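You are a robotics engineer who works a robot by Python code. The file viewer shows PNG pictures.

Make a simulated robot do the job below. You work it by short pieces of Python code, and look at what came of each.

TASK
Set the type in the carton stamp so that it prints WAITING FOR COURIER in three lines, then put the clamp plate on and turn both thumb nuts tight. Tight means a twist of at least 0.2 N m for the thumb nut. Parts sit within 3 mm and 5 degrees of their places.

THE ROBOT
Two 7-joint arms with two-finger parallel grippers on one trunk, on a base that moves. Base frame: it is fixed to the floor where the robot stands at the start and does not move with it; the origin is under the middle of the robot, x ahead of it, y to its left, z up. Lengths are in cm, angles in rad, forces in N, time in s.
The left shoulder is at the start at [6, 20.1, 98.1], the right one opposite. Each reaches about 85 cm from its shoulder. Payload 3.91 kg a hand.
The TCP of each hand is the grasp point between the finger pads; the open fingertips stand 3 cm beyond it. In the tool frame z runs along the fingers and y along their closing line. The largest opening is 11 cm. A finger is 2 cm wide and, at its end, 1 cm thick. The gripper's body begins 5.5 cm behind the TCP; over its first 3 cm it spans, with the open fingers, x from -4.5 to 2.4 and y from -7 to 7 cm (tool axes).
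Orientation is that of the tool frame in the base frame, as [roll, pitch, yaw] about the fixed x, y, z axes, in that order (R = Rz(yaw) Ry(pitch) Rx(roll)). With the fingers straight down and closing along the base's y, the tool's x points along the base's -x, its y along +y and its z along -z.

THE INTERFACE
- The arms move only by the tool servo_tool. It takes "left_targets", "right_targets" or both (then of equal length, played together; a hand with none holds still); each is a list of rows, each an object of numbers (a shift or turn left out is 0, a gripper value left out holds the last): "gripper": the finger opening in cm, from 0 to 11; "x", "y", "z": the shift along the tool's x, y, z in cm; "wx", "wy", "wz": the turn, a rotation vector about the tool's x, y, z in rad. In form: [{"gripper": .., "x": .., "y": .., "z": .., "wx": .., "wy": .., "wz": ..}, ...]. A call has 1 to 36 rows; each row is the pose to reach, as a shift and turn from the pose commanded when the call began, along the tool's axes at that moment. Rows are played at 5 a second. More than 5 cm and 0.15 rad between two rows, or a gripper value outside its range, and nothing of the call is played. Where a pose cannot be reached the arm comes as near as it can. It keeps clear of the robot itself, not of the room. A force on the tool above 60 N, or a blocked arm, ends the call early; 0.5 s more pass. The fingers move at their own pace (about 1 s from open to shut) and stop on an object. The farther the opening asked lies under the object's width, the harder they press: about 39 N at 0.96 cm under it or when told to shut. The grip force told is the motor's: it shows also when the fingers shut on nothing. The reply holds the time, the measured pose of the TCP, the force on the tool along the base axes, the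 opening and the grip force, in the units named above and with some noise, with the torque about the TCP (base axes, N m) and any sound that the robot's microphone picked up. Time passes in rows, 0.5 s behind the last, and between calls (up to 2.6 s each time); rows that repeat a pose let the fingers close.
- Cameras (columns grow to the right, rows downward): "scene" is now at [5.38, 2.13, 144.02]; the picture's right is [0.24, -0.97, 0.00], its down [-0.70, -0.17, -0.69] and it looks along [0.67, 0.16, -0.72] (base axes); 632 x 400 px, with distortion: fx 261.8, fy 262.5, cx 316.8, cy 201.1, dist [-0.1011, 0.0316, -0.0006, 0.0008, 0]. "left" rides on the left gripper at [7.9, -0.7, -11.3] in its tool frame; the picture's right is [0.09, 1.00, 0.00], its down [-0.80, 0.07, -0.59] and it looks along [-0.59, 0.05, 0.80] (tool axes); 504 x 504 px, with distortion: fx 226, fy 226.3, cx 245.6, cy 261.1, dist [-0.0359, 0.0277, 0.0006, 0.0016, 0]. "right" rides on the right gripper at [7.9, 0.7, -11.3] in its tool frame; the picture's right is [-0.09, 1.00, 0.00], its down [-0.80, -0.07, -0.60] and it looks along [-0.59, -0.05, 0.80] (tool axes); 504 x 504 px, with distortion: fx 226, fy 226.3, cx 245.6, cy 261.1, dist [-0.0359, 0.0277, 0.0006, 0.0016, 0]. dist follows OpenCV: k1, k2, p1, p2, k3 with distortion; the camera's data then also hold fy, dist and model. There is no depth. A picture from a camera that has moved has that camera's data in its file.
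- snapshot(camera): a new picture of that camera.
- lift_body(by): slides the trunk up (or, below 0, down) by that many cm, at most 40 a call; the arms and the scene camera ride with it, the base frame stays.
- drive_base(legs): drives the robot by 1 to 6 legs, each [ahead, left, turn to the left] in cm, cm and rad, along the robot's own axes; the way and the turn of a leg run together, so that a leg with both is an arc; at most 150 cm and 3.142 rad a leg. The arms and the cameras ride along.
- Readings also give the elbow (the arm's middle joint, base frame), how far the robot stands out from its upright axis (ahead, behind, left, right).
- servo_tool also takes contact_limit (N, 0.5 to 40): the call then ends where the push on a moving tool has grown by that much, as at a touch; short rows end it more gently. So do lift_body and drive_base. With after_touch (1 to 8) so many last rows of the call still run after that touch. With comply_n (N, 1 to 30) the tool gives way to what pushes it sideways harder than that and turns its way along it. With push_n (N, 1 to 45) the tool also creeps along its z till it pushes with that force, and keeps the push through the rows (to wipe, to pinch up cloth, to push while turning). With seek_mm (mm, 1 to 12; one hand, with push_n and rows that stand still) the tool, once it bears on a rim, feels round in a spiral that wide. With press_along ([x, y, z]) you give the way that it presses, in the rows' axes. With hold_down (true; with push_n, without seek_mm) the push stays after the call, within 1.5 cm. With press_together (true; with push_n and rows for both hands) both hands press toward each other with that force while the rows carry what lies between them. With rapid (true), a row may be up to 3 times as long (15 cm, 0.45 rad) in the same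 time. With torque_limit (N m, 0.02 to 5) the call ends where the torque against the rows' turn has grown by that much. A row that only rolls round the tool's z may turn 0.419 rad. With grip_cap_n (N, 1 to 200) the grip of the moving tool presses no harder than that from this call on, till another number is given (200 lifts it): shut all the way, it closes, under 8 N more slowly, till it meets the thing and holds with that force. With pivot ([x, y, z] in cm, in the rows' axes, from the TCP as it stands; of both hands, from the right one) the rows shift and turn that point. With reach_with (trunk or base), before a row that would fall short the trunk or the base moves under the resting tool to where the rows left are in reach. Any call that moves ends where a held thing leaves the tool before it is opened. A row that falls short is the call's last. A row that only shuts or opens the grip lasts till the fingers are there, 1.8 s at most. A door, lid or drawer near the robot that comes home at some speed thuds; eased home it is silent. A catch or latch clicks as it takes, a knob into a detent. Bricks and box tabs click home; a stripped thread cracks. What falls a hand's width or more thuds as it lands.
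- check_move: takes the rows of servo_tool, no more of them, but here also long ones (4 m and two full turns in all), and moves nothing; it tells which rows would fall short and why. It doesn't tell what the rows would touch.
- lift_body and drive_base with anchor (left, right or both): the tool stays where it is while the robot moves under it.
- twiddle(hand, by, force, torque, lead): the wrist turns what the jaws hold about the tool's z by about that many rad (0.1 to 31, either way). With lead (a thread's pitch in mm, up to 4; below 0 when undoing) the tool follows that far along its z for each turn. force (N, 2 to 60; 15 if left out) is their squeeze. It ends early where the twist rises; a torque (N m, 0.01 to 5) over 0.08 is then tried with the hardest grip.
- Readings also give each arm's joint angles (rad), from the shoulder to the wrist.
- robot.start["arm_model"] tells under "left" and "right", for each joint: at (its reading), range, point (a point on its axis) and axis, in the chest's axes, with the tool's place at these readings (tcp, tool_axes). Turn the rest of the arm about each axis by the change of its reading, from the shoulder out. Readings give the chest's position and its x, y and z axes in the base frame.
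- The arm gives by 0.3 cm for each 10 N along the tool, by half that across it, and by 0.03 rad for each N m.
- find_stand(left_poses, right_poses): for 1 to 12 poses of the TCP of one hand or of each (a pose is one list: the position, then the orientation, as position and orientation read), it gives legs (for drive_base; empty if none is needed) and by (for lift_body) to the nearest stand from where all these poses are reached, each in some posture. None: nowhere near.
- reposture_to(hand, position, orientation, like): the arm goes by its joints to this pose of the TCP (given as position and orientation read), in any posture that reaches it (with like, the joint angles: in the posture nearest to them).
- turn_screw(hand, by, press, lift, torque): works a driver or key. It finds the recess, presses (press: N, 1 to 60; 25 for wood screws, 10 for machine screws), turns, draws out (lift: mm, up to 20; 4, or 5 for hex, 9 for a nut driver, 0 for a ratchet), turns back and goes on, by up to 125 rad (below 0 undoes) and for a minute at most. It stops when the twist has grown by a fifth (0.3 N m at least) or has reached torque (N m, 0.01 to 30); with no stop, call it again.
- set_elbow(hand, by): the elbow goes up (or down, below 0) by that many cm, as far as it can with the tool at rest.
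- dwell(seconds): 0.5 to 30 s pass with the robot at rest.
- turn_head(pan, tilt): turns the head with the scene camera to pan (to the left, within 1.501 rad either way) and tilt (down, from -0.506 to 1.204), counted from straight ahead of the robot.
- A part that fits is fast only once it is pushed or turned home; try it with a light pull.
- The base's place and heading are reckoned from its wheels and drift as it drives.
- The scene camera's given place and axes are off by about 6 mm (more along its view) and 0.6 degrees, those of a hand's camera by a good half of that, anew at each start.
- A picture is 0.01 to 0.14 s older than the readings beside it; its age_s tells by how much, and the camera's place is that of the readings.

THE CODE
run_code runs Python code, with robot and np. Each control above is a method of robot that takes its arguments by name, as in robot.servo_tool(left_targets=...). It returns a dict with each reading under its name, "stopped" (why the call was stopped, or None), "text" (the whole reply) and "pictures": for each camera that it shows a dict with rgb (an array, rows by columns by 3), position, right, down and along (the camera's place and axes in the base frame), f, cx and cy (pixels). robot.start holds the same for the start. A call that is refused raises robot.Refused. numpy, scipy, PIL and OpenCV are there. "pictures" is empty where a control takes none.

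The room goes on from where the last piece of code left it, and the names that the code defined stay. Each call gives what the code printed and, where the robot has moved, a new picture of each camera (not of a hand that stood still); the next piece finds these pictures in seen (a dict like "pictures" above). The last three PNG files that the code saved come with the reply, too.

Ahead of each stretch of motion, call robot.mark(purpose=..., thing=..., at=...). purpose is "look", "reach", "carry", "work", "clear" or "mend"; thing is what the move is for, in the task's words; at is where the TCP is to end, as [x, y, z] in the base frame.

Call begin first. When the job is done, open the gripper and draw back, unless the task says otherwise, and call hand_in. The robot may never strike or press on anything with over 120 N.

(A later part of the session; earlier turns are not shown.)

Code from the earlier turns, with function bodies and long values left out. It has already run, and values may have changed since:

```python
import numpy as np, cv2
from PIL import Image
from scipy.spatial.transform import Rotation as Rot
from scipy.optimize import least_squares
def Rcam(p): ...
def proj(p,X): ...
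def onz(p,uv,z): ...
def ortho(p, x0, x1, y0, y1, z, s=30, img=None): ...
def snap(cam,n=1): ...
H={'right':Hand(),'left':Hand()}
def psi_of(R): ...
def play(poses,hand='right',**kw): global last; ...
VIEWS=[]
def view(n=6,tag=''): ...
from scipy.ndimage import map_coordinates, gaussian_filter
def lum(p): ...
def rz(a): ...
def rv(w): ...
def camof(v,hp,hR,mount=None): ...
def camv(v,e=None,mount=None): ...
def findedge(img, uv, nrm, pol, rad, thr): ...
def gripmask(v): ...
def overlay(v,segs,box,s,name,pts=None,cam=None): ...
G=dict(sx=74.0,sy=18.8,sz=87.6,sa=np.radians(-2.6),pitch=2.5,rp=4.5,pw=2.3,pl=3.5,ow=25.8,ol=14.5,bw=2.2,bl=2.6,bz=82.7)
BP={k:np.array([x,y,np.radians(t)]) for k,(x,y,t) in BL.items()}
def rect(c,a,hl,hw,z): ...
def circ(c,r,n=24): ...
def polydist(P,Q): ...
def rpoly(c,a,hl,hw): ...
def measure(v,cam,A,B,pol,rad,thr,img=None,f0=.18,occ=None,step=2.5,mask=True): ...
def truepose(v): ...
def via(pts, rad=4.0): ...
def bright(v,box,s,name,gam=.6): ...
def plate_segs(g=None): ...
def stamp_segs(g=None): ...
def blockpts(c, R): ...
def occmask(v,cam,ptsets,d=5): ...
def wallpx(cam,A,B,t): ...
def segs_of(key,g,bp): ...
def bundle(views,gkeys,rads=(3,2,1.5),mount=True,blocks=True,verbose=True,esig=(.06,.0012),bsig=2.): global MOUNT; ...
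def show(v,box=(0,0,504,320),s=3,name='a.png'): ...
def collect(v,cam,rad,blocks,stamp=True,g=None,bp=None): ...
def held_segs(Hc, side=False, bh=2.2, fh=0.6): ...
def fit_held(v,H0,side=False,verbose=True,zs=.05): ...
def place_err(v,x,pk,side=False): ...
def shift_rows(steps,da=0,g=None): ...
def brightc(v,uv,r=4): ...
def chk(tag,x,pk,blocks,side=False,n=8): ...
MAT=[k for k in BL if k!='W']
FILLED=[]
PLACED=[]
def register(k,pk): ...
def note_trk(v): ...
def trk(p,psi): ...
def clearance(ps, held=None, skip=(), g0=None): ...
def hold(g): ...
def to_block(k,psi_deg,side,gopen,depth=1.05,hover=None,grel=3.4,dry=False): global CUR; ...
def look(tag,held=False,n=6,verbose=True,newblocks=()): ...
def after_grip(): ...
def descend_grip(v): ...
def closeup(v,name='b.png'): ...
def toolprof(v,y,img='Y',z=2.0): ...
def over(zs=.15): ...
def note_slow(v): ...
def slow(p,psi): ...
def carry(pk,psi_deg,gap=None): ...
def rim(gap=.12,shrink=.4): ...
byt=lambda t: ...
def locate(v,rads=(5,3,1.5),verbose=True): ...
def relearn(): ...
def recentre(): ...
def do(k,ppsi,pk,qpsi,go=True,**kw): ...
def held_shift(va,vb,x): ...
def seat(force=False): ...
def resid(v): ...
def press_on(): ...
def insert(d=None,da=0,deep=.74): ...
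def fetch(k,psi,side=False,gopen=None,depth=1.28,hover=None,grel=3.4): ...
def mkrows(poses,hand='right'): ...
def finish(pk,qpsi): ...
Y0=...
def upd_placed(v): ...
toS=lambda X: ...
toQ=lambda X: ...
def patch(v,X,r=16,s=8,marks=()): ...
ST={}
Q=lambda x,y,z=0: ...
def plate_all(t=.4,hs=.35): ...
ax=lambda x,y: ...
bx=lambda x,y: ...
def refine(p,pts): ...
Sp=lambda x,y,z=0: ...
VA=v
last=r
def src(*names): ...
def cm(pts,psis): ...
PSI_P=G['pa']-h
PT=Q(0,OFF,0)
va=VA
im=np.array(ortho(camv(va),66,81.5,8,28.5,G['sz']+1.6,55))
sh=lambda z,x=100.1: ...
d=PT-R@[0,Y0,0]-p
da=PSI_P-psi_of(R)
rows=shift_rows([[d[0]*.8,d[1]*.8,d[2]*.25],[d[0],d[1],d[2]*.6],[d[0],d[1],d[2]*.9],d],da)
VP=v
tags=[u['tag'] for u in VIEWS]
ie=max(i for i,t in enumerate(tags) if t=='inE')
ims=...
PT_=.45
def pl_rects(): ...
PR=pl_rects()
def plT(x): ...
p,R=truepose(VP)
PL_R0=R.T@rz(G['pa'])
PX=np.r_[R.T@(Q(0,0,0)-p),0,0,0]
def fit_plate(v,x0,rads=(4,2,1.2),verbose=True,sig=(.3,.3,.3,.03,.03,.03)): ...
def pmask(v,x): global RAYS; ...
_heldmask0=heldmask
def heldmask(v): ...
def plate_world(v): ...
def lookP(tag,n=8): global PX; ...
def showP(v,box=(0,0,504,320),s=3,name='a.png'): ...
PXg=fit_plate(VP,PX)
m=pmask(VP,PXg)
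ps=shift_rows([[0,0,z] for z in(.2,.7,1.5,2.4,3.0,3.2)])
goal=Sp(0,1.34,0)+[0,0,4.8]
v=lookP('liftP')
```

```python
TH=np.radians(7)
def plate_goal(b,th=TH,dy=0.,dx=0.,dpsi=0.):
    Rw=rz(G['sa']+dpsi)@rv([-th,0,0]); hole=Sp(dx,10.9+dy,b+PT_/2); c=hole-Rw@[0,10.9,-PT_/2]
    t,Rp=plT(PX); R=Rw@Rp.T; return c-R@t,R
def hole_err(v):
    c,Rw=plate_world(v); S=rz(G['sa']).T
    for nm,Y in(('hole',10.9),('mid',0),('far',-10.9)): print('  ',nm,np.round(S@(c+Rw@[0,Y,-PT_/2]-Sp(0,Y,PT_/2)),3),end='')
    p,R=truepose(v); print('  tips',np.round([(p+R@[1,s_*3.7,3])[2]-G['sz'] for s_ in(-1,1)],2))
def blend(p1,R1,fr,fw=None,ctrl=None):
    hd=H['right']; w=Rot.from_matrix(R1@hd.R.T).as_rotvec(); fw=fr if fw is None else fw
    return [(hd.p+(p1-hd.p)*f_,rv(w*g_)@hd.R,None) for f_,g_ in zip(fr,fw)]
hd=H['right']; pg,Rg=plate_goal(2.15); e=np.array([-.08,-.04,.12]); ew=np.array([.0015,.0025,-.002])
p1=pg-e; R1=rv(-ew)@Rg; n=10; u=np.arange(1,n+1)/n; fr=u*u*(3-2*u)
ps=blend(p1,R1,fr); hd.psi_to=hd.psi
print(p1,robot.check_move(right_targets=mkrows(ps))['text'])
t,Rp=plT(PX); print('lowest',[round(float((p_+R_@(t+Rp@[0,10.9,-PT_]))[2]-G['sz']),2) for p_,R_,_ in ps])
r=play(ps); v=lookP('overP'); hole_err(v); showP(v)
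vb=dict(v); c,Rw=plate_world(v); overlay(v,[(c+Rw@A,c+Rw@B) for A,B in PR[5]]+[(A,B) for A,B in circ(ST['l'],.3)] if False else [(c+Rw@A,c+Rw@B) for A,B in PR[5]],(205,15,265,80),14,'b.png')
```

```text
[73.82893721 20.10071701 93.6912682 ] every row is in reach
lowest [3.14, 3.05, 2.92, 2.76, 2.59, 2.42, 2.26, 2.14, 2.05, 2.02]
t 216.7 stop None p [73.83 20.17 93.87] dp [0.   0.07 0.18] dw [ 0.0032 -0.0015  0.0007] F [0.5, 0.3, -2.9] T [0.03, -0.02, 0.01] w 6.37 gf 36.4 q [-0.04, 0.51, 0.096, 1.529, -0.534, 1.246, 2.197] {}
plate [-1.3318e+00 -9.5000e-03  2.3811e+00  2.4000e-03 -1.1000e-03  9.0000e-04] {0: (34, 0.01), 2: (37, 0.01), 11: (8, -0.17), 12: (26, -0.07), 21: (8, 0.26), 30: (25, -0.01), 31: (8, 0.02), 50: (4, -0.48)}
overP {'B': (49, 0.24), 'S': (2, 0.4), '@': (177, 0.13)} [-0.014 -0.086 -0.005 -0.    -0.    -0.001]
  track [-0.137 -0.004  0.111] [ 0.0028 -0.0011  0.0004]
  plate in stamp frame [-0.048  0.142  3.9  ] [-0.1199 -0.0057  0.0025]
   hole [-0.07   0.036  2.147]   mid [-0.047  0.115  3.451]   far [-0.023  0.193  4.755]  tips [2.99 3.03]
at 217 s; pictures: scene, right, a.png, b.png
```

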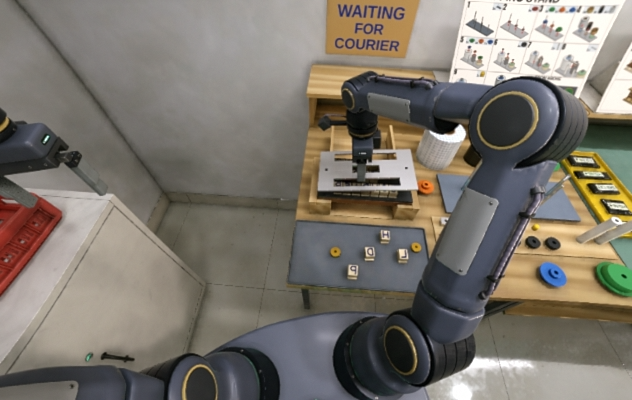

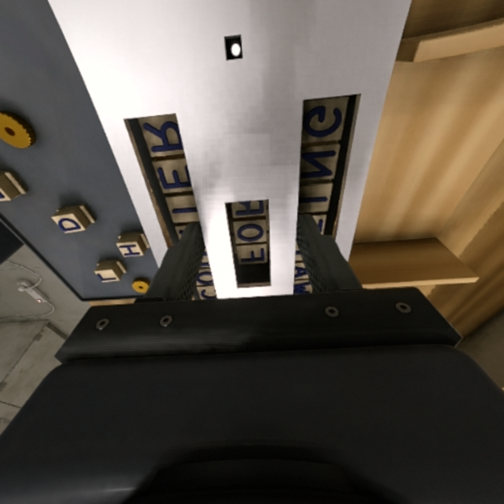

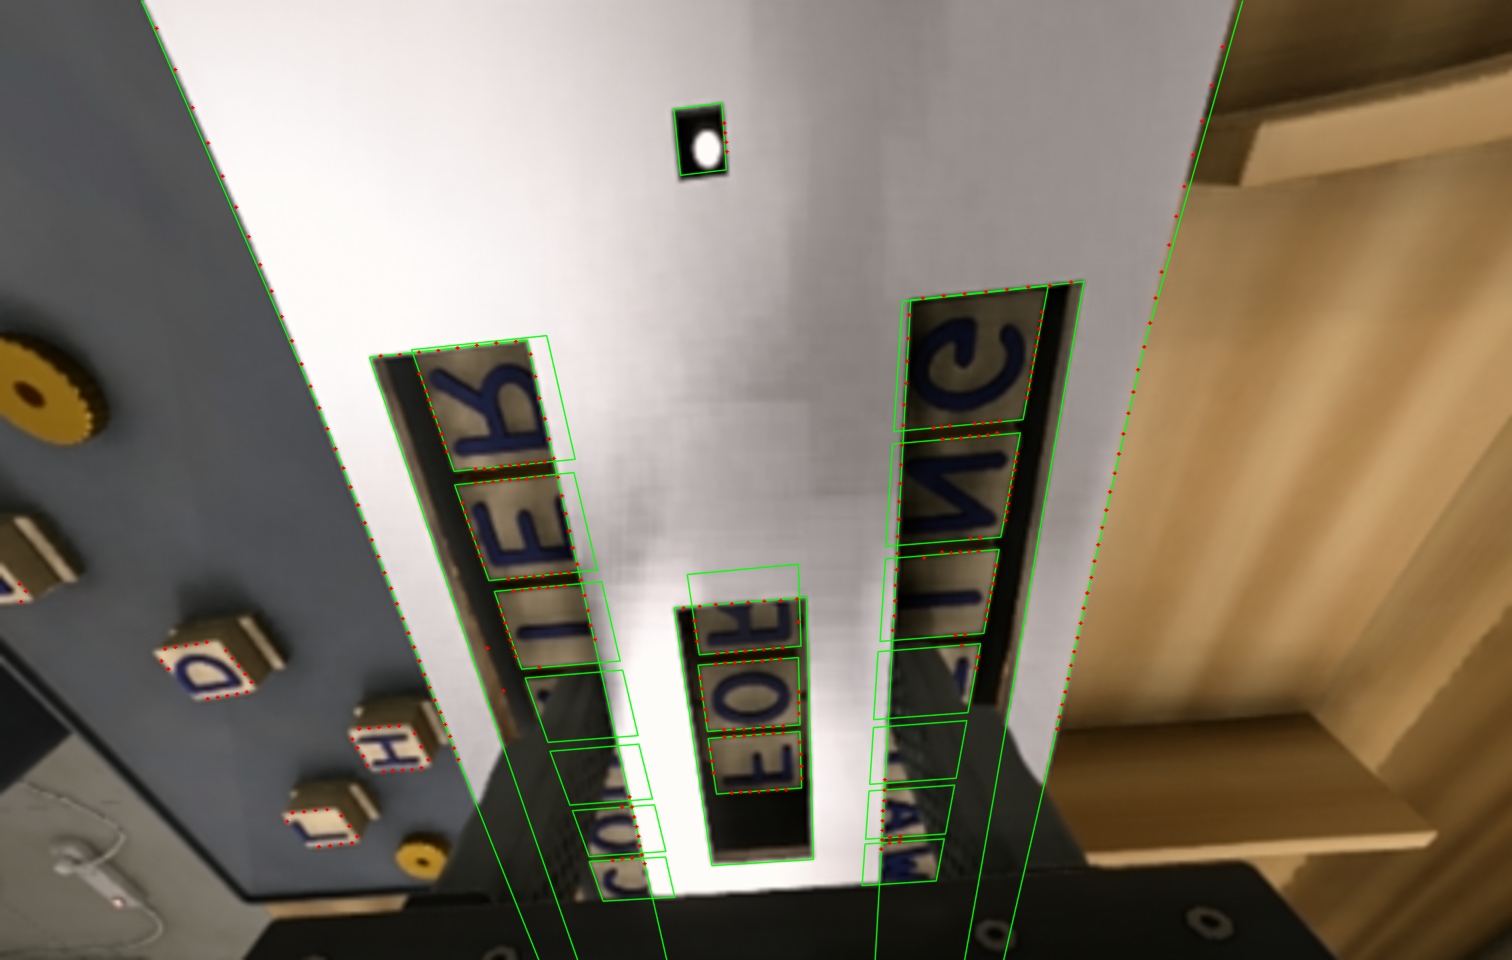

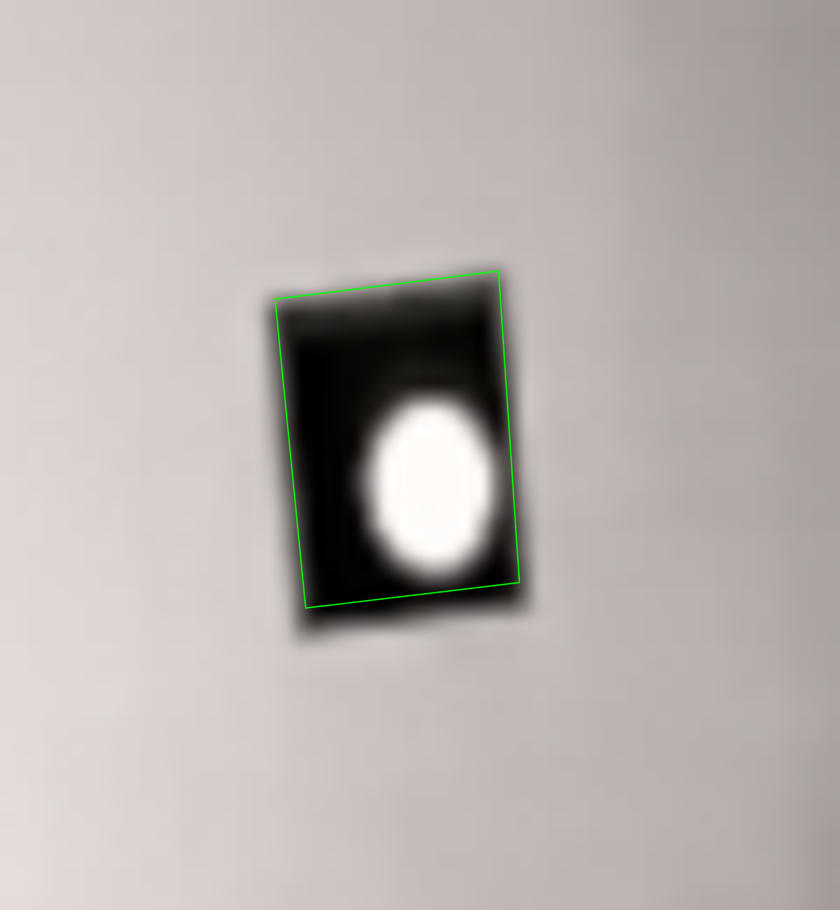

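```python
def blob(v,uv0,r=8,thr=None):
    Y=lum(v); u0,w0=int(round(uv0[0])),int(round(uv0[1])); s=8
    sub=cv2.resize(Y[w0-r:w0+r+1,u0-r:u0+r+1].astype(np.float32),None,fx=s,fy=s,interpolation=cv2.INTER_CUBIC)
    n,lab,st,cen=cv2.connectedComponentsWithStats((sub>(thr or 215)).astype(np.uint8))
    i=1+np.argmin(np.linalg.norm(cen[1:]-(r+.5)*s,axis=1)); return (cen[i]+.5)/s-.5+[u0-r,w0-r],st[i,2:4]/s
def hole_fit(v):
    cam=camv(v); c,Rw=plate_world(v); Y=lum(v); out=[]
    for dvec in([1,0,0],[-1,0,0],[0,1,0],[0,-1,0]):
        dvec=np.array(dvec,float); tg=np.array([dvec[1],dvec[0],0]); ss=np.linspace(.2,.55,71); prof=0
        for o in(-.27,-.22,.22,.27):
            P=(np.array([0,10.88,0])+ss[:,None]*dvec+o*tg)@Rw.T+c; uv=proj(cam,P); prof=prof+map_coordinates(Y,[uv[:,1],uv[:,0]],order=1)/4
        lo=prof[:35].min(); hi=prof[-8:].mean(); i=np.max(np.where(prof<lo+.5*(hi-lo))[0]); out.append(ss[i])
    return np.array([(out[0]-out[1])/2,10.88+(out[2]-out[3])/2]),(out[0]+out[1],out[2]+out[3])
def stud_vs_hole(v):
    cam=camv(v); uv,sz=blob(v,proj(cam,ST['l'])[0]); S=onz(cam,uv,ST['l'][2]); S=np.ravel(S)
    hc,hs=hole_fit(v); c,Rw=plate_world(v); Hm=c+Rw@[HC[0],HC[1],-PT_/2] if 'HC' in globals() else c+Rw@[hc[0],hc[1],-PT_/2]
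    print('  stud seen',np.round(rz(G['sa']).T@(S-Sp(0,0)),3),sz,'hole',np.round(hc,3),np.round(hs,3),'hole-stud',np.round(rz(G['sa']).T@(Hm-S),3)); return Hm-S
d=stud_vs_hole(v)
for u in VIEWS[-4:-1]:
    if 'px' in u: print(u['tag'],hole_fit(u))
```

```text
stud seen [-3.0000e-03  1.0865e+01  1.4200e+00] [ 7.625 10.875] hole [ 0.    10.865] [0.72 0.73] hole-stud [-0.067  0.037  0.957]
gripP (array([-7.50000e-03,  1.08575e+01]), (np.float64(0.735), np.float64(0.7250000000000001)))
liftP (array([-7.5000e-03,  1.0855e+01]), (np.float64(0.735), np.float64(0.73)))
at 217 s; pictures: none, as the robot has not moved
```

```python
HC=np.array([-.003,10.862])
def stepP(v,b,fr,fxy=None,gain_w=1.,**kw):
    hd=H['right']; p,R=truepose(v); pg,Rg=plate_goal(b,**kw); d=pg-p; w=Rot.from_matrix(Rg@R.T).as_rotvec()
    if gain_w<1:
        t,Rp=plT(PX); hl=R@(t+Rp@[0,10.9,-PT_/2]); d=d+np.cross(w*(1-gain_w),hl); w=w*gain_w
    print('step',np.round(d,3),np.round(w,4)); fxy=fxy or [1]*len(fr); hd.psi_to=hd.psi
    return [(hd.p+d*[a_,a_,f_],rv(w*a_)@hd.R,None) for f_,a_ in zip(fr,fxy)]
ps=stepP(v,1.6,[.3,.75,1],[.6,1,1])
r=play(ps); v=lookP('rimP'); hole_err(v); d=stud_vs_hole(v); showP(v)
c,Rw=plate_world(v); overlay(v,[(c+Rw@A,c+Rw@B) for A,B in PR[5]],(205,15,265,80),10,'b.png')
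```

```text
step [ 0.064 -0.03  -0.527] [-0.002   0.0056 -0.0028]
t 217.7 stop None p [73.74 20.1  93.29] dp [-0.15  0.03  0.13] dw [0.0076 0.0019 0.0045] F [0.5, -0.7, -2.6] T [0.05, 0.0, 0.01] w 6.37 gf 36.5 q [-0.033, 0.52, 0.094, 1.529, -0.531, 1.241, 2.192] {}
plate [-1.3310e+00 -1.1500e-02  2.3776e+00  2.5000e-03 -1.8000e-03  9.0000e-04] {0: (34, -0.0), 2: (37, -0.01), 11: (8, -0.16), 12: (26, -0.09), 21: (8, 0.31), 30: (25, -0.03), 31: (8, 0.03), 50: (4, -0.53)}
rimP {'B': (47, 0.24), '@': (197, 0.13)} [ 0.04  -0.086 -0.041 -0.001  0.001 -0.002]
  track [-0.163 -0.064  0.058] [0.0061 0.0033 0.0035]
  plate in stamp frame [-0.03   0.055  3.321] [-0.1197  0.0044  0.0033]
   hole [-0.07  -0.05   1.572]   mid [-0.031  0.028  2.873]   far [0.008 0.106 4.174]  tips [2.45 2.41]
  stud seen [-1.0000e-03  1.0869e+01  1.4200e+00] [ 8.125 11.875] hole [-3.0000e-03  1.0865e+01] [0.715 0.73 ] hole-stud [-0.072 -0.056  0.382]
at 218 s; pictures: scene, right, a.png, b.png
```

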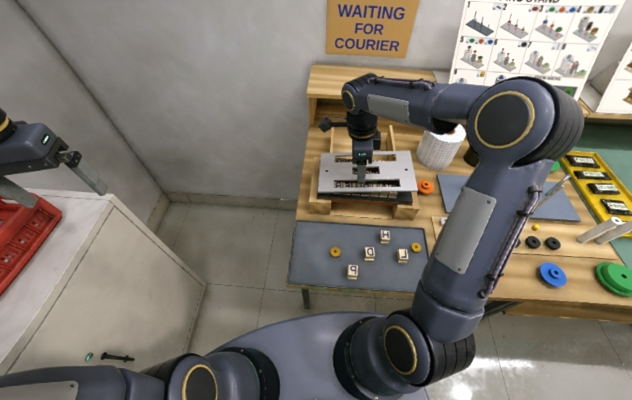

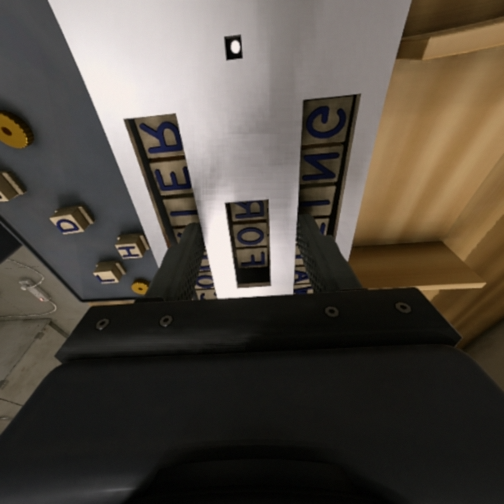

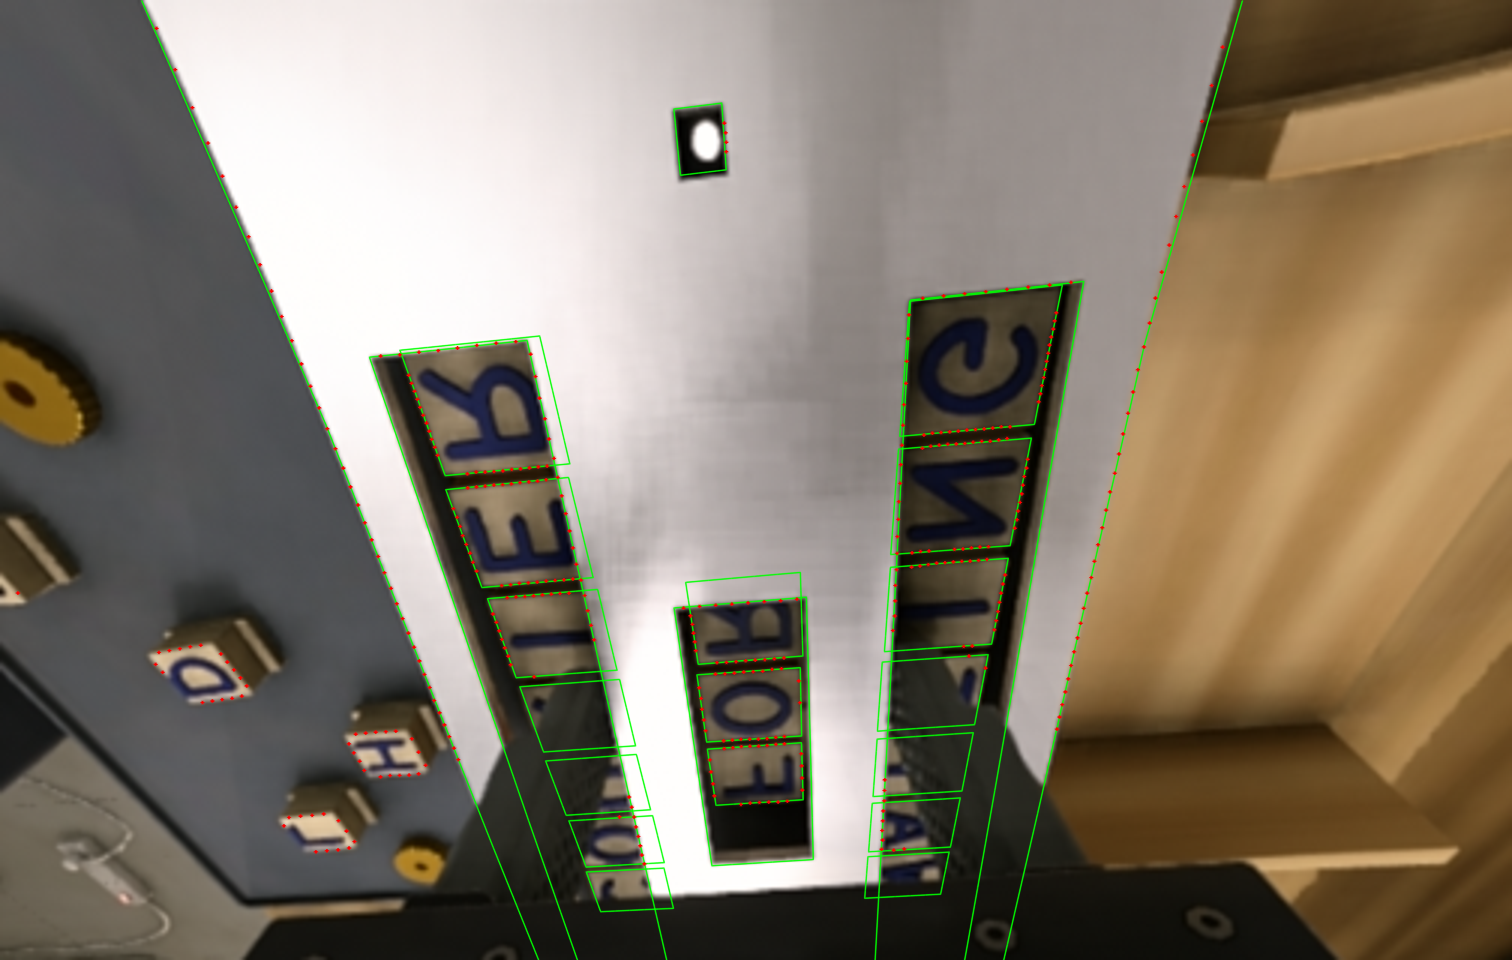

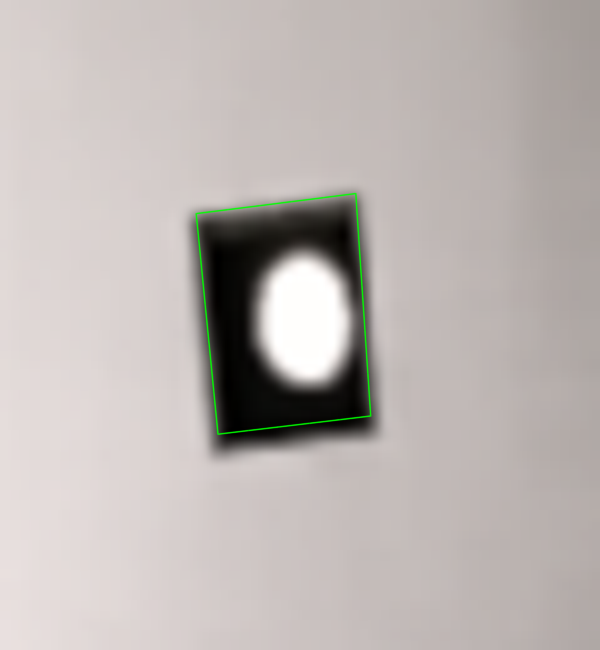

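```python
hd=H['right']; p,R=truepose(v); pg,Rg=plate_goal(1.15); d=pg-p; w=Rot.from_matrix(Rg@R.T).as_rotvec(); print(d,w)
w=np.array([0,w[1]*.4,w[2]]); t,Rp=plT(PX); hl=R@(t+Rp@[0,10.9,-PT_/2]); c,Rw=plate_world(v)
d=Sp(0,10.9,1.15+PT_/2)-(c+Rw@[0,10.9,-PT_/2])-np.cross(w,hl)*.7; d[1]-=.015; print(d,w)
ps=[(hd.p+d*[1,1,f_],rv(w)@hd.R,None) for f_ in(.15,.55,1)]; hd.psi_to=hd.psi
r=play(ps,contact_limit=5); v=lookP('onP'); hole_err(v); d=stud_vs_hole(v); showP(v)
c,Rw=plate_world(v); overlay(v,[(c+Rw@A,c+Rw@B) for A,B in PR[5]],(205,15,265,80),10,'b.png')
```

```text
[ 0.02702046  0.05779024 -0.39870062] [-0.0027043  -0.00452803 -0.00303992]
[ 0.04759545  0.03231513 -0.4223984 ] [ 0.         -0.00181121 -0.00303992]
t 218.9 stop None p [73.84 20.03 92.72] dp [-0.1  -0.07 -0.02] dw [0.0035 0.0019 0.0037] F [-0.8, 0.0, -3.5] T [0.03, 0.02, 0.12] w 6.37 gf 36.0 q [-0.037, 0.529, 0.089, 1.531, -0.538, 1.232, 2.203] {}
plate [-1.3356e+00 -1.0700e-02  2.3861e+00  2.2000e-03  3.5000e-03  9.0000e-04] {0: (34, 0.01), 2: (37, -0.02), 11: (8, -0.14), 12: (26, -0.14), 21: (8, 0.25), 30: (25, -0.05), 31: (8, 0.04), 50: (4, -0.2)}
onP {'B': (47, 0.2), '@': (168, 0.15)} [-0.    -0.068  0.02  -0.001  0.001 -0.002]
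  track [-0.088 -0.07   0.059] [0.0008 0.0029 0.0015]
  plate in stamp frame [0.089 0.07  2.901] [-0.1196  0.002  -0.0018]
   hole [ 0.107 -0.034  1.152]   mid [0.088 0.044 2.453]   far [0.07  0.122 3.754]  tips [2.02 2.  ]
  stud seen [-3.0000e-03  1.0866e+01  1.4200e+00] [ 8.75  12.125] hole [-8.0000e-03  1.0868e+01] [0.725 0.735] hole-stud [ 0.107 -0.038 -0.038]
at 219 s; pictures: scene, right, a.png, b.png
```

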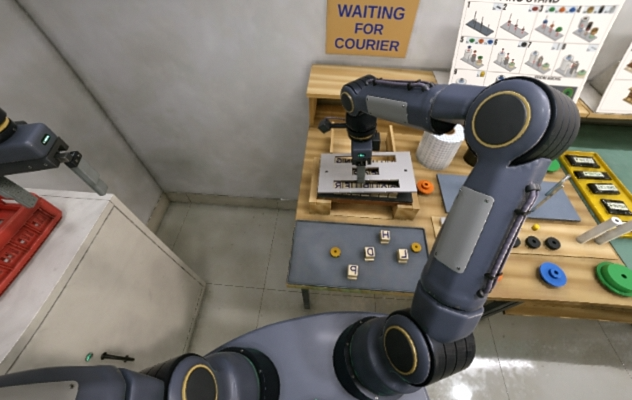

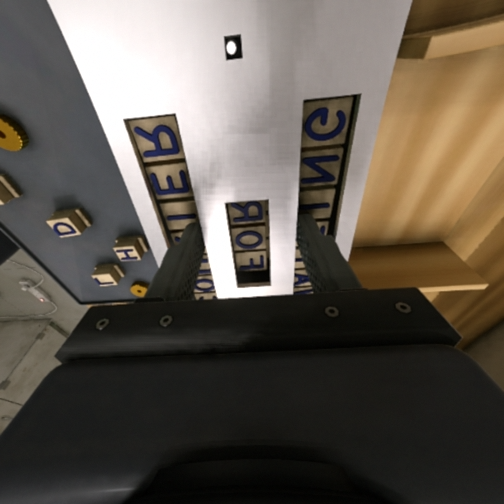

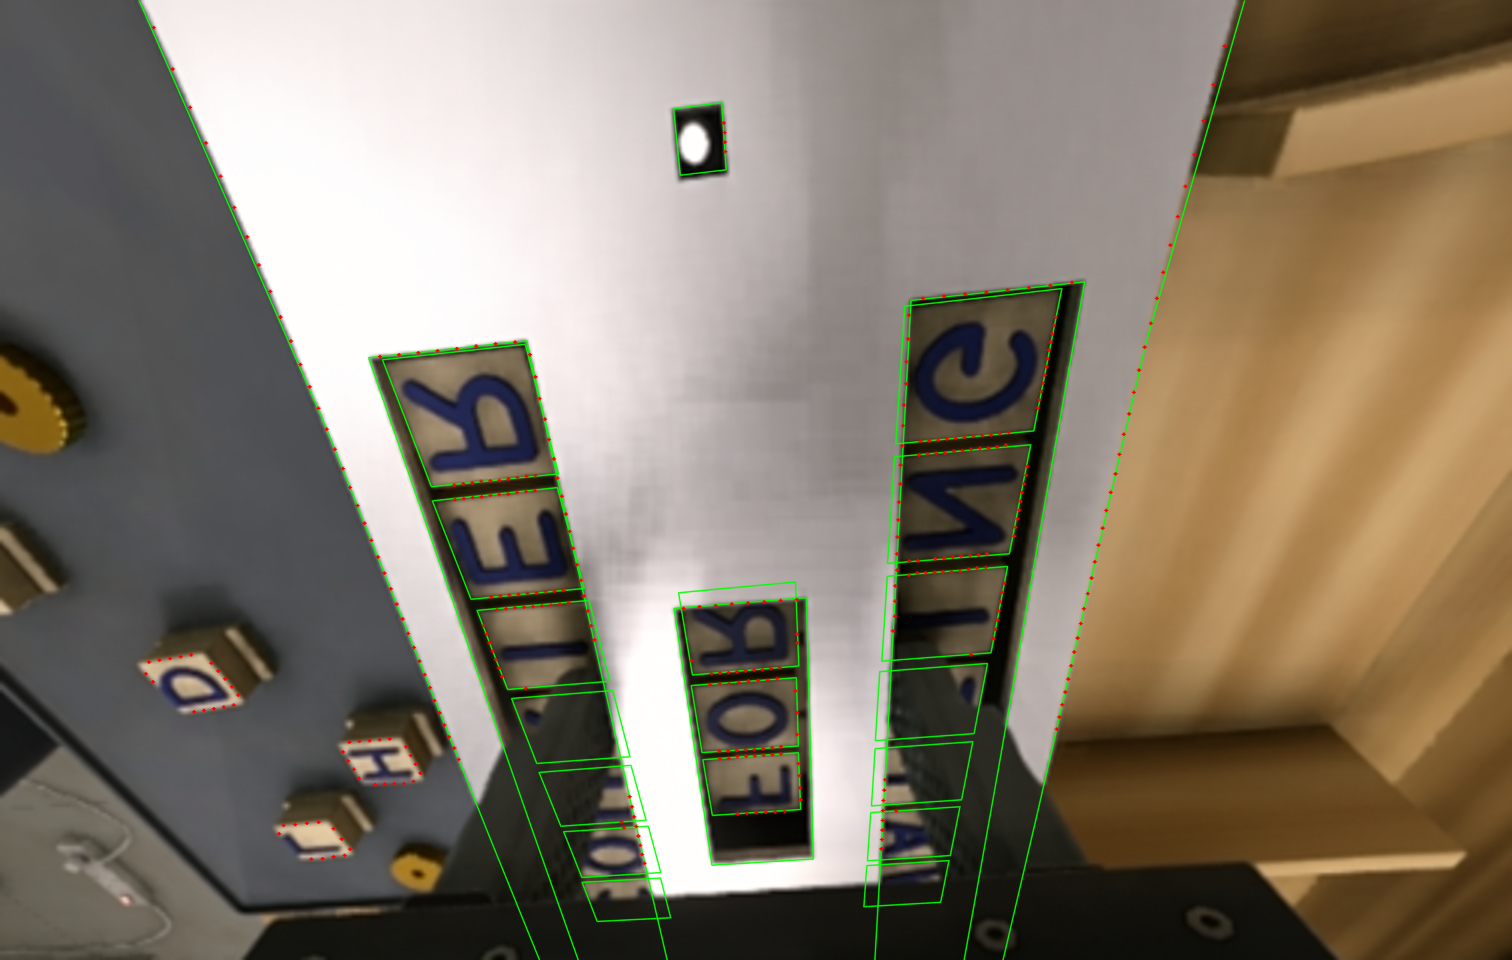

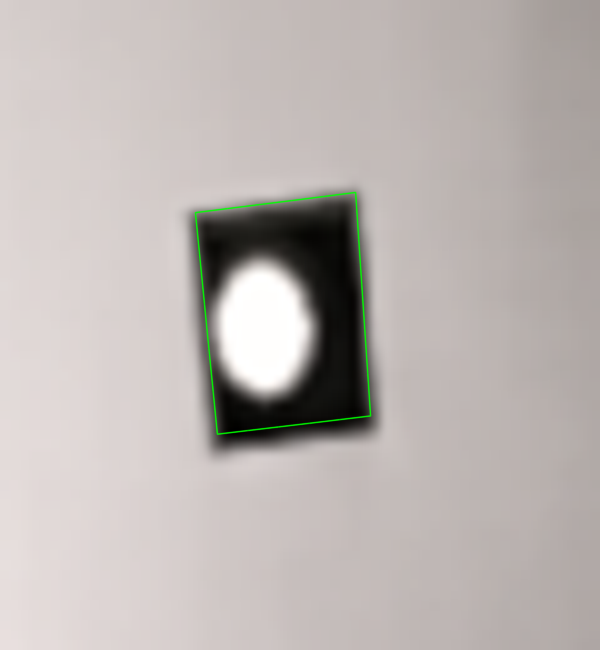

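```python
hd=H['right']; d=np.array([-.07,.025,-.25])
ps=shift_rows([d*[1,1,f_] for f_ in(.1,.5,1)])
r=play(ps,contact_limit=5); v=lookP('lowP'); hole_err(v); d=stud_vs_hole(v); showP(v)
c,Rw=plate_world(v); overlay(v,[(c+Rw@A,c+Rw@B) for A,B in PR[5]],(205,15,265,80),10,'b.png')
```

```text
t 219.7 stop None p [73.81 20.17 92.79] dp [-0.06  0.04  0.3 ] dw [ 0.0044 -0.0003  0.002 ] F [-0.6, 0.1, -3.8] T [0.05, -0.01, -0.01] w 6.37 gf 36.1 q [-0.037, 0.529, 0.089, 1.536, -0.538, 1.223, 2.208] {}
plate [-1.3402e+00 -1.1400e-02  2.3881e+00  1.9000e-03  3.7000e-03  7.0000e-04] {0: (34, -0.0), 2: (37, 0.0), 11: (8, -0.19), 12: (26, -0.16), 21: (8, 0.19), 30: (25, -0.06), 31: (8, 0.09), 50: (4, -0.26)}
lowP {'B': (47, 0.24), '@': (194, 0.16)} [ 0.06  -0.051 -0.057 -0.     0.    -0.001]
  track [-0.036  0.018  0.159] [ 0.0037 -0.0003  0.0008]
  plate in stamp frame [0.072 0.184 2.745] [-0.1165 -0.0013 -0.0025]
   hole [0.1   0.084 1.03 ]   mid [0.072 0.158 2.296]   far [0.044 0.232 3.563]  tips [1.86 1.86]
  stud seen [-7.0000e-03  1.0884e+01  1.4200e+00] [ 8.375 11.625] hole [-1.0000e-02  1.0872e+01] [0.73  0.735] hole-stud [ 0.104  0.062 -0.161]
at 220 s; pictures: scene, a.png, b.png
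```

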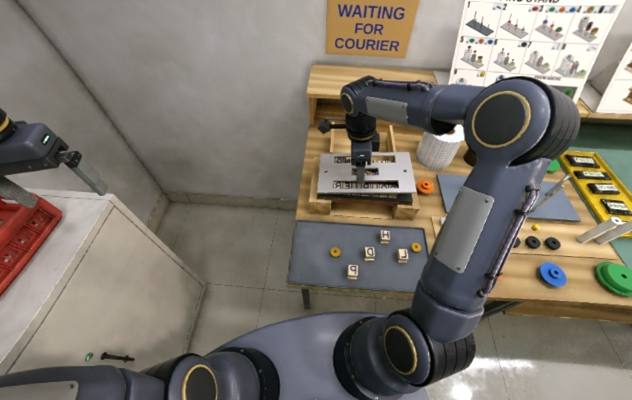

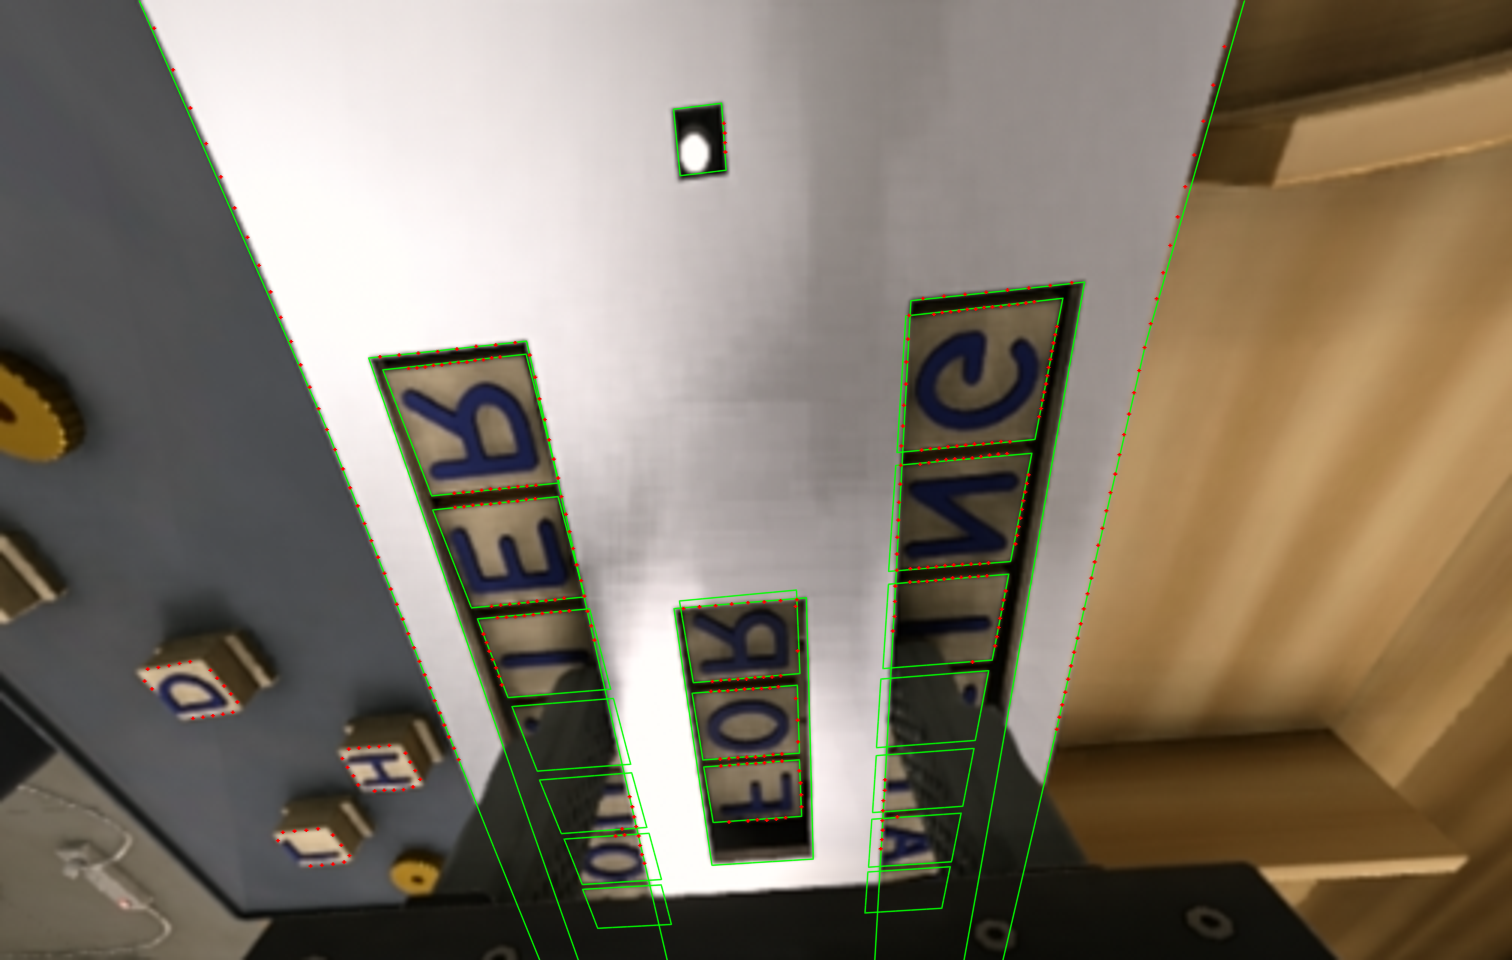

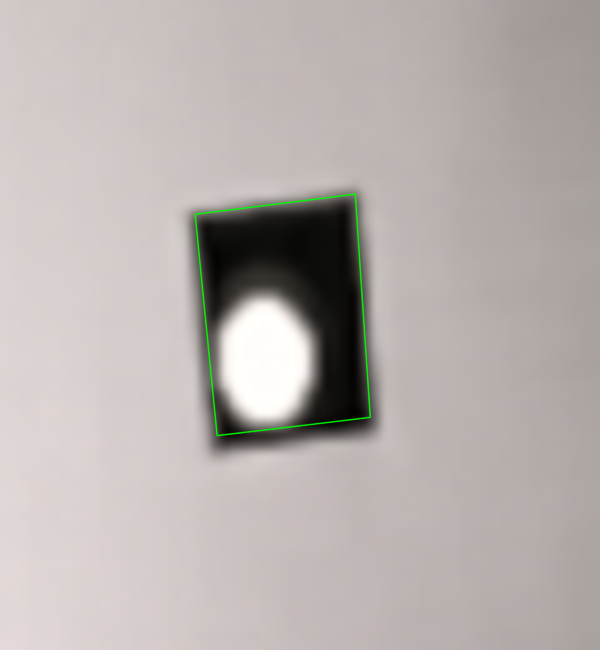

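```python
hd=H['right']; d=np.array([-.075,-.08,-.13])
ps=shift_rows([d*[1,1,f_] for f_ in(.4,1)])
r=play(ps); v=lookP('lowP2'); hole_err(v); d=stud_vs_hole(v); showP(v)
c,Rw=plate_world(v); overlay(v,[(c+Rw@A,c+Rw@B) for A,B in PR[5]],(205,15,265,80),10,'b.png')
```

```text
t 220.4 stop None p [73.65 20.15 92.4 ] dp [-0.15  0.1   0.04] dw [ 0.0043 -0.0023 -0.0008] F [1.0, 0.6, -3.7] T [0.05, -0.01, -0.02] w 6.37 gf 36.0 q [-0.035, 0.525, 0.087, 1.546, -0.539, 1.216, 2.211] {}
plate [-1.3360e+00 -1.0600e-02  2.3917e+00  2.4000e-03  4.3000e-03  1.0000e-03] {0: (34, 0.01), 2: (37, 0.0), 11: (8, -0.23), 12: (26, -0.14), 21: (8, 0.29), 30: (25, -0.06), 31: (8, 0.12), 50: (4, -0.45)}
lowP2 {'B': (47, 0.19), '@': (160, 0.13)} [ 0.044 -0.071  0.029 -0.001  0.    -0.002]
  track [-0.154 -0.057  0.12 ] [ 0.0018 -0.0011 -0.0018]
  plate in stamp frame [-0.117  0.021  2.574] [-0.1177 -0.0015 -0.0055]
   hole [-0.056 -0.081  0.846]   mid [-0.116 -0.006  2.126]   far [-0.177  0.07   3.405]  tips [1.68 1.69]
  stud seen [-6.0000e-03  1.0859e+01  1.4200e+00] [ 8.625 11.875] hole [-8.000e-03  1.087e+01] [0.725 0.74 ] hole-stud [-0.053 -0.078 -0.345]
at 220 s; pictures: scene, a.png, b.png
```

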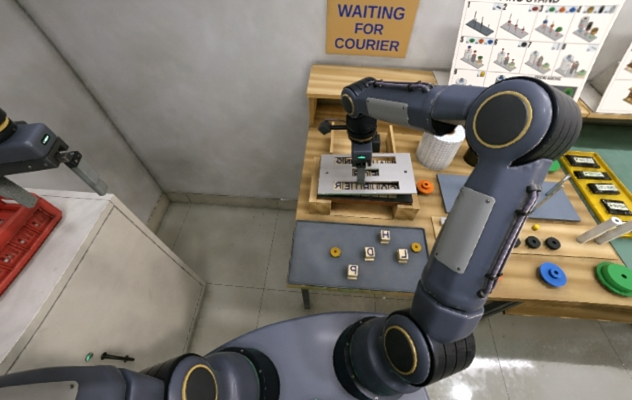

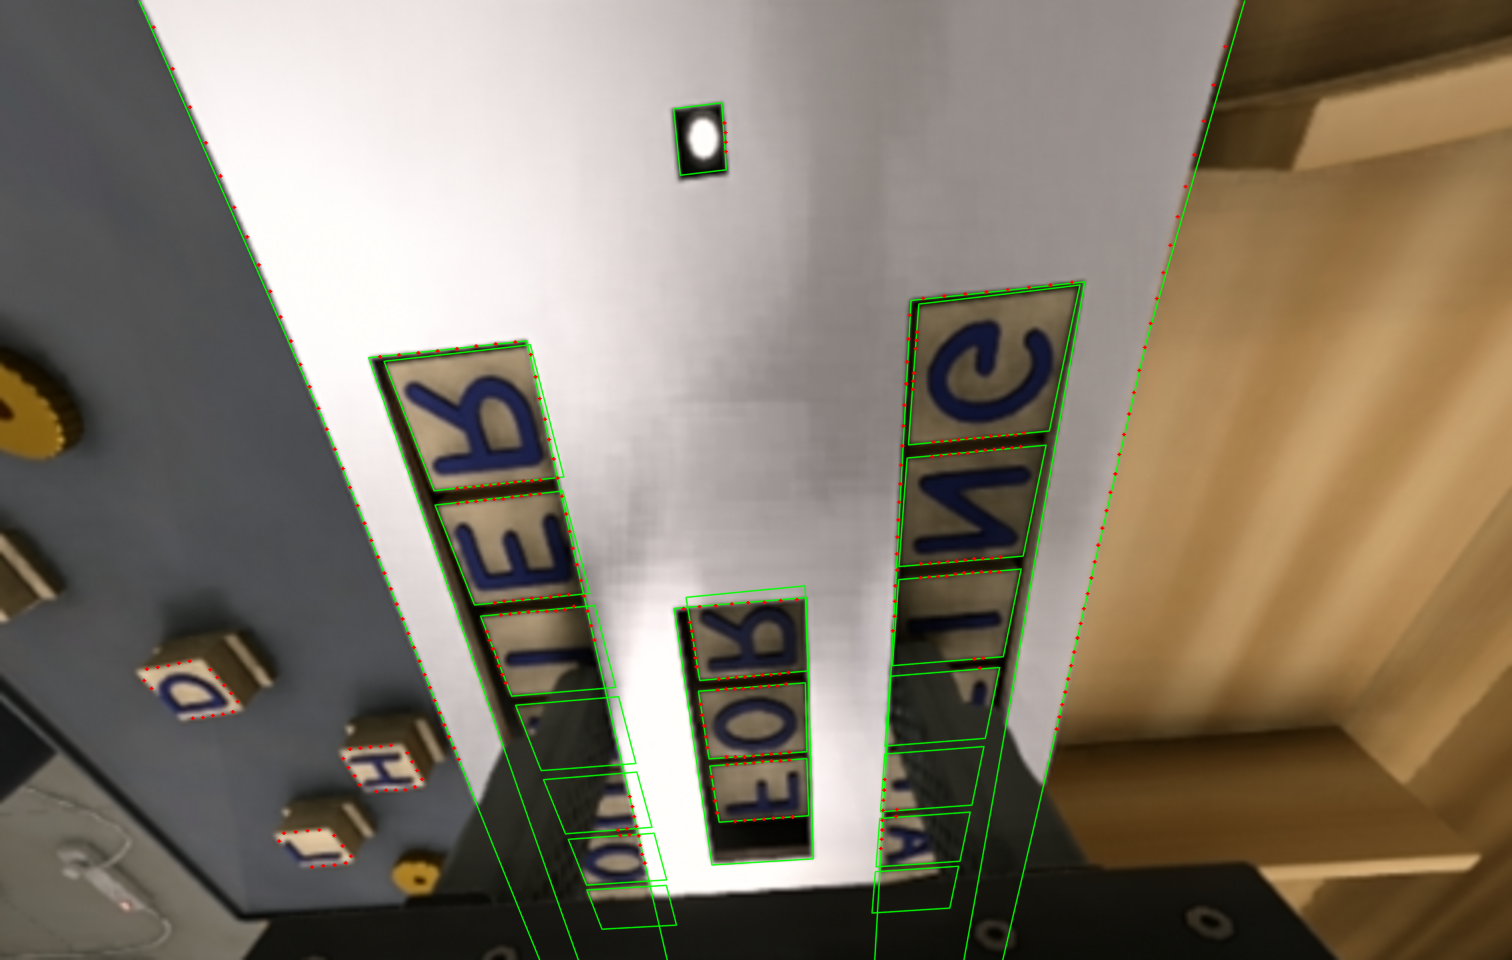

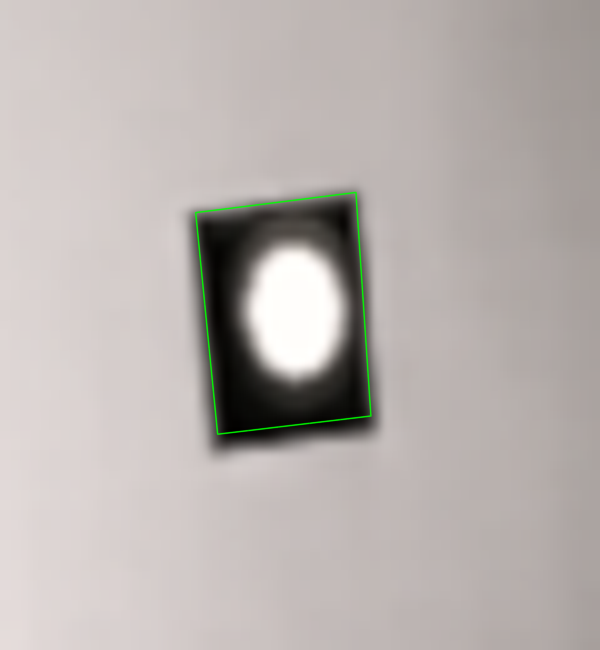

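```python
hd=H['right']
ps=shift_rows([[.085,.025,0]],da=.003)
r=play(ps); v=lookP('lowP3'); hole_err(v); d=stud_vs_hole(v); showP(v)
```

```text
t 221.0 stop None p [73.61 20.12 92.4 ] dp [-0.27  0.05  0.04] dw [ 0.0024 -0.0002 -0.004 ] F [0.2, -0.5, -2.8] T [0.07, 0.03, 0.0] w 6.37 gf 36.6 q [-0.035, 0.529, 0.086, 1.543, -0.539, 1.216, 2.211] {}
plate [-1.3403e+00 -1.0100e-02  2.3919e+00  2.3000e-03  4.2000e-03  7.0000e-04] {0: (34, 0.01), 2: (37, 0.0), 11: (8, -0.18), 12: (26, -0.21), 21: (8, 0.17), 30: (25, -0.08), 31: (8, 0.07), 50: (4, -0.27)}
lowP3 {'B': (47, 0.25), '@': (179, 0.12)} [ 0.129 -0.014  0.023  0.     0.    -0.001]
  track [-0.131 -0.024  0.073] [ 0.002  -0.0006 -0.0045]
  plate in stamp frame [-0.011  0.08   2.527] [-0.1175 -0.0012 -0.0049]
   hole [ 0.043 -0.022  0.801]   mid [-0.011  0.053  2.078]   far [-0.065  0.128  3.356]  tips [1.64 1.64]
  stud seen [3.0000e-03 1.0881e+01 1.4200e+00] [ 8.5   12.125] hole [-5.0000e-03  1.0872e+01] [0.72  0.735] hole-stud [ 0.037 -0.041 -0.39 ]
at 221 s; pictures: scene, a.png
```

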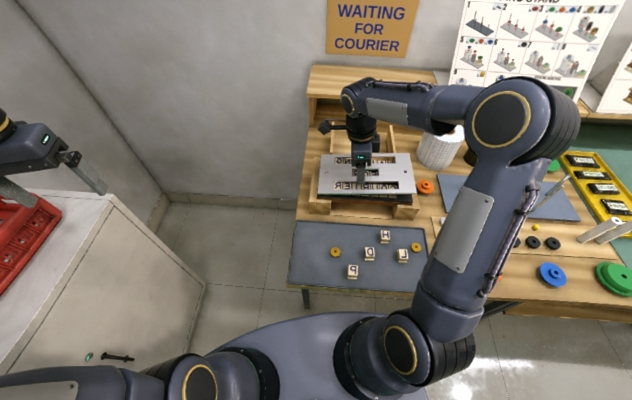

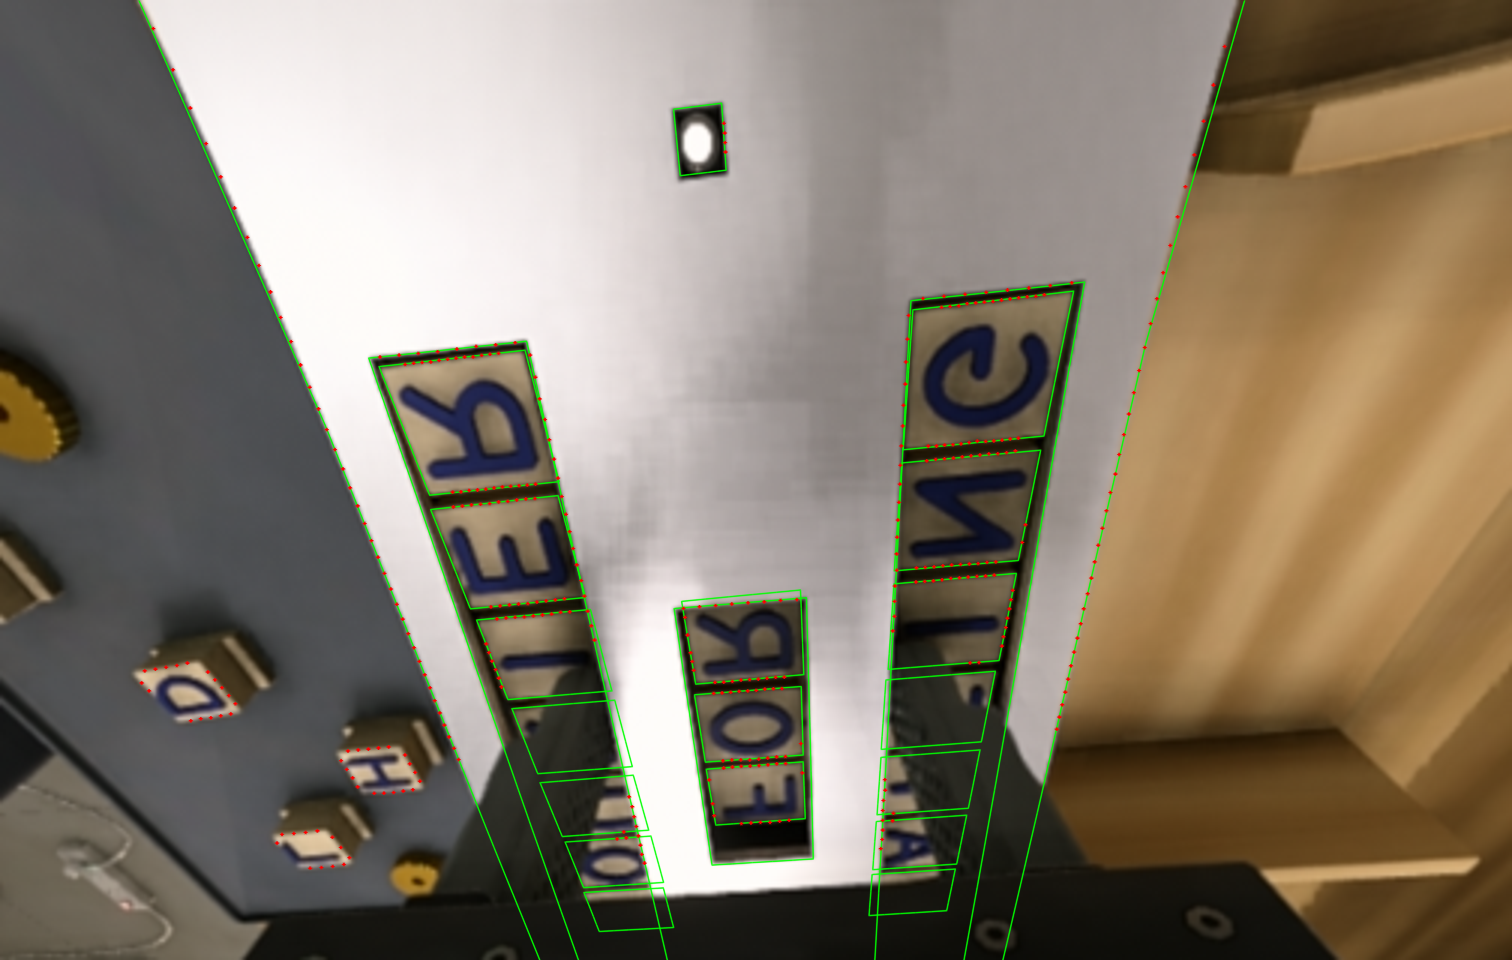

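```python
robot.mark(purpose='clear',thing='clamp plate',at=[float(u) for u in H['right'].p])
r=play(hold(7.1)+hold(7.1)); print(r['text'][-400:])
v=view(8,'relP'); v['e']=VIEWS[-2]['e'].copy()
p,R=truepose(v); xs=np.r_[R.T@(Sp(0,0,PT_)-p),Rot.from_matrix(R.T@rz(G['sa'])@PL_R0.T).as_rotvec()]
v['px']=xs; c,Rw=plate_world(v)
overlay(v,[(c+Rw@A,c+Rw@B) for r_ in PR for A,B in r_],(0,0,504,320),3,'a.png')
sc=snap('scene',6); Image.fromarray(sc['rgb'][130:230,300:440]).resize((1260,900),Image.LANCZOS).save('b.png')
```

```text
t 222.0 stop None p [73.77 20.21 92.64] dp [-0.11  0.14  0.28] dw [ 0.0024 -0.0002 -0.004 ] F [-0.9, 0.0, -0.3] T [0.04, 0.01, -0.02] w 7.05 gf 0.1 q [-0.037, 0.531, 0.087, 1.541, -0.539, 1.22, 2.211] {'left_mean force': [-0.02, 0.05, 0.22], 'right_mean force': [-0.06, 0.32, -1.64]}
39, 1.22, 2.211]
right_elbow: [49.08, 7.69, 125.5]
right joints allow a turn about the tool's z of: [0.873, -5.585]
trunk travel left (down, up): [-42.5, 16.5]
robot x, y, heading: [19.88, 30.65, 0.251]
stands out: [56.1, 28.7, 42.1, 36.4]
chest position: [19.95, 30.52, 97.98]
chest axes: [[0.9693, 0.2459, -0.0017], [-0.2459, 0.9693, -0.0002], [0.0016, 0.0007, 1.0]]
head pan, tilt: [-0.201, 0.948]
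at 222 s; pictures: scene, right, a.png, b.png
```

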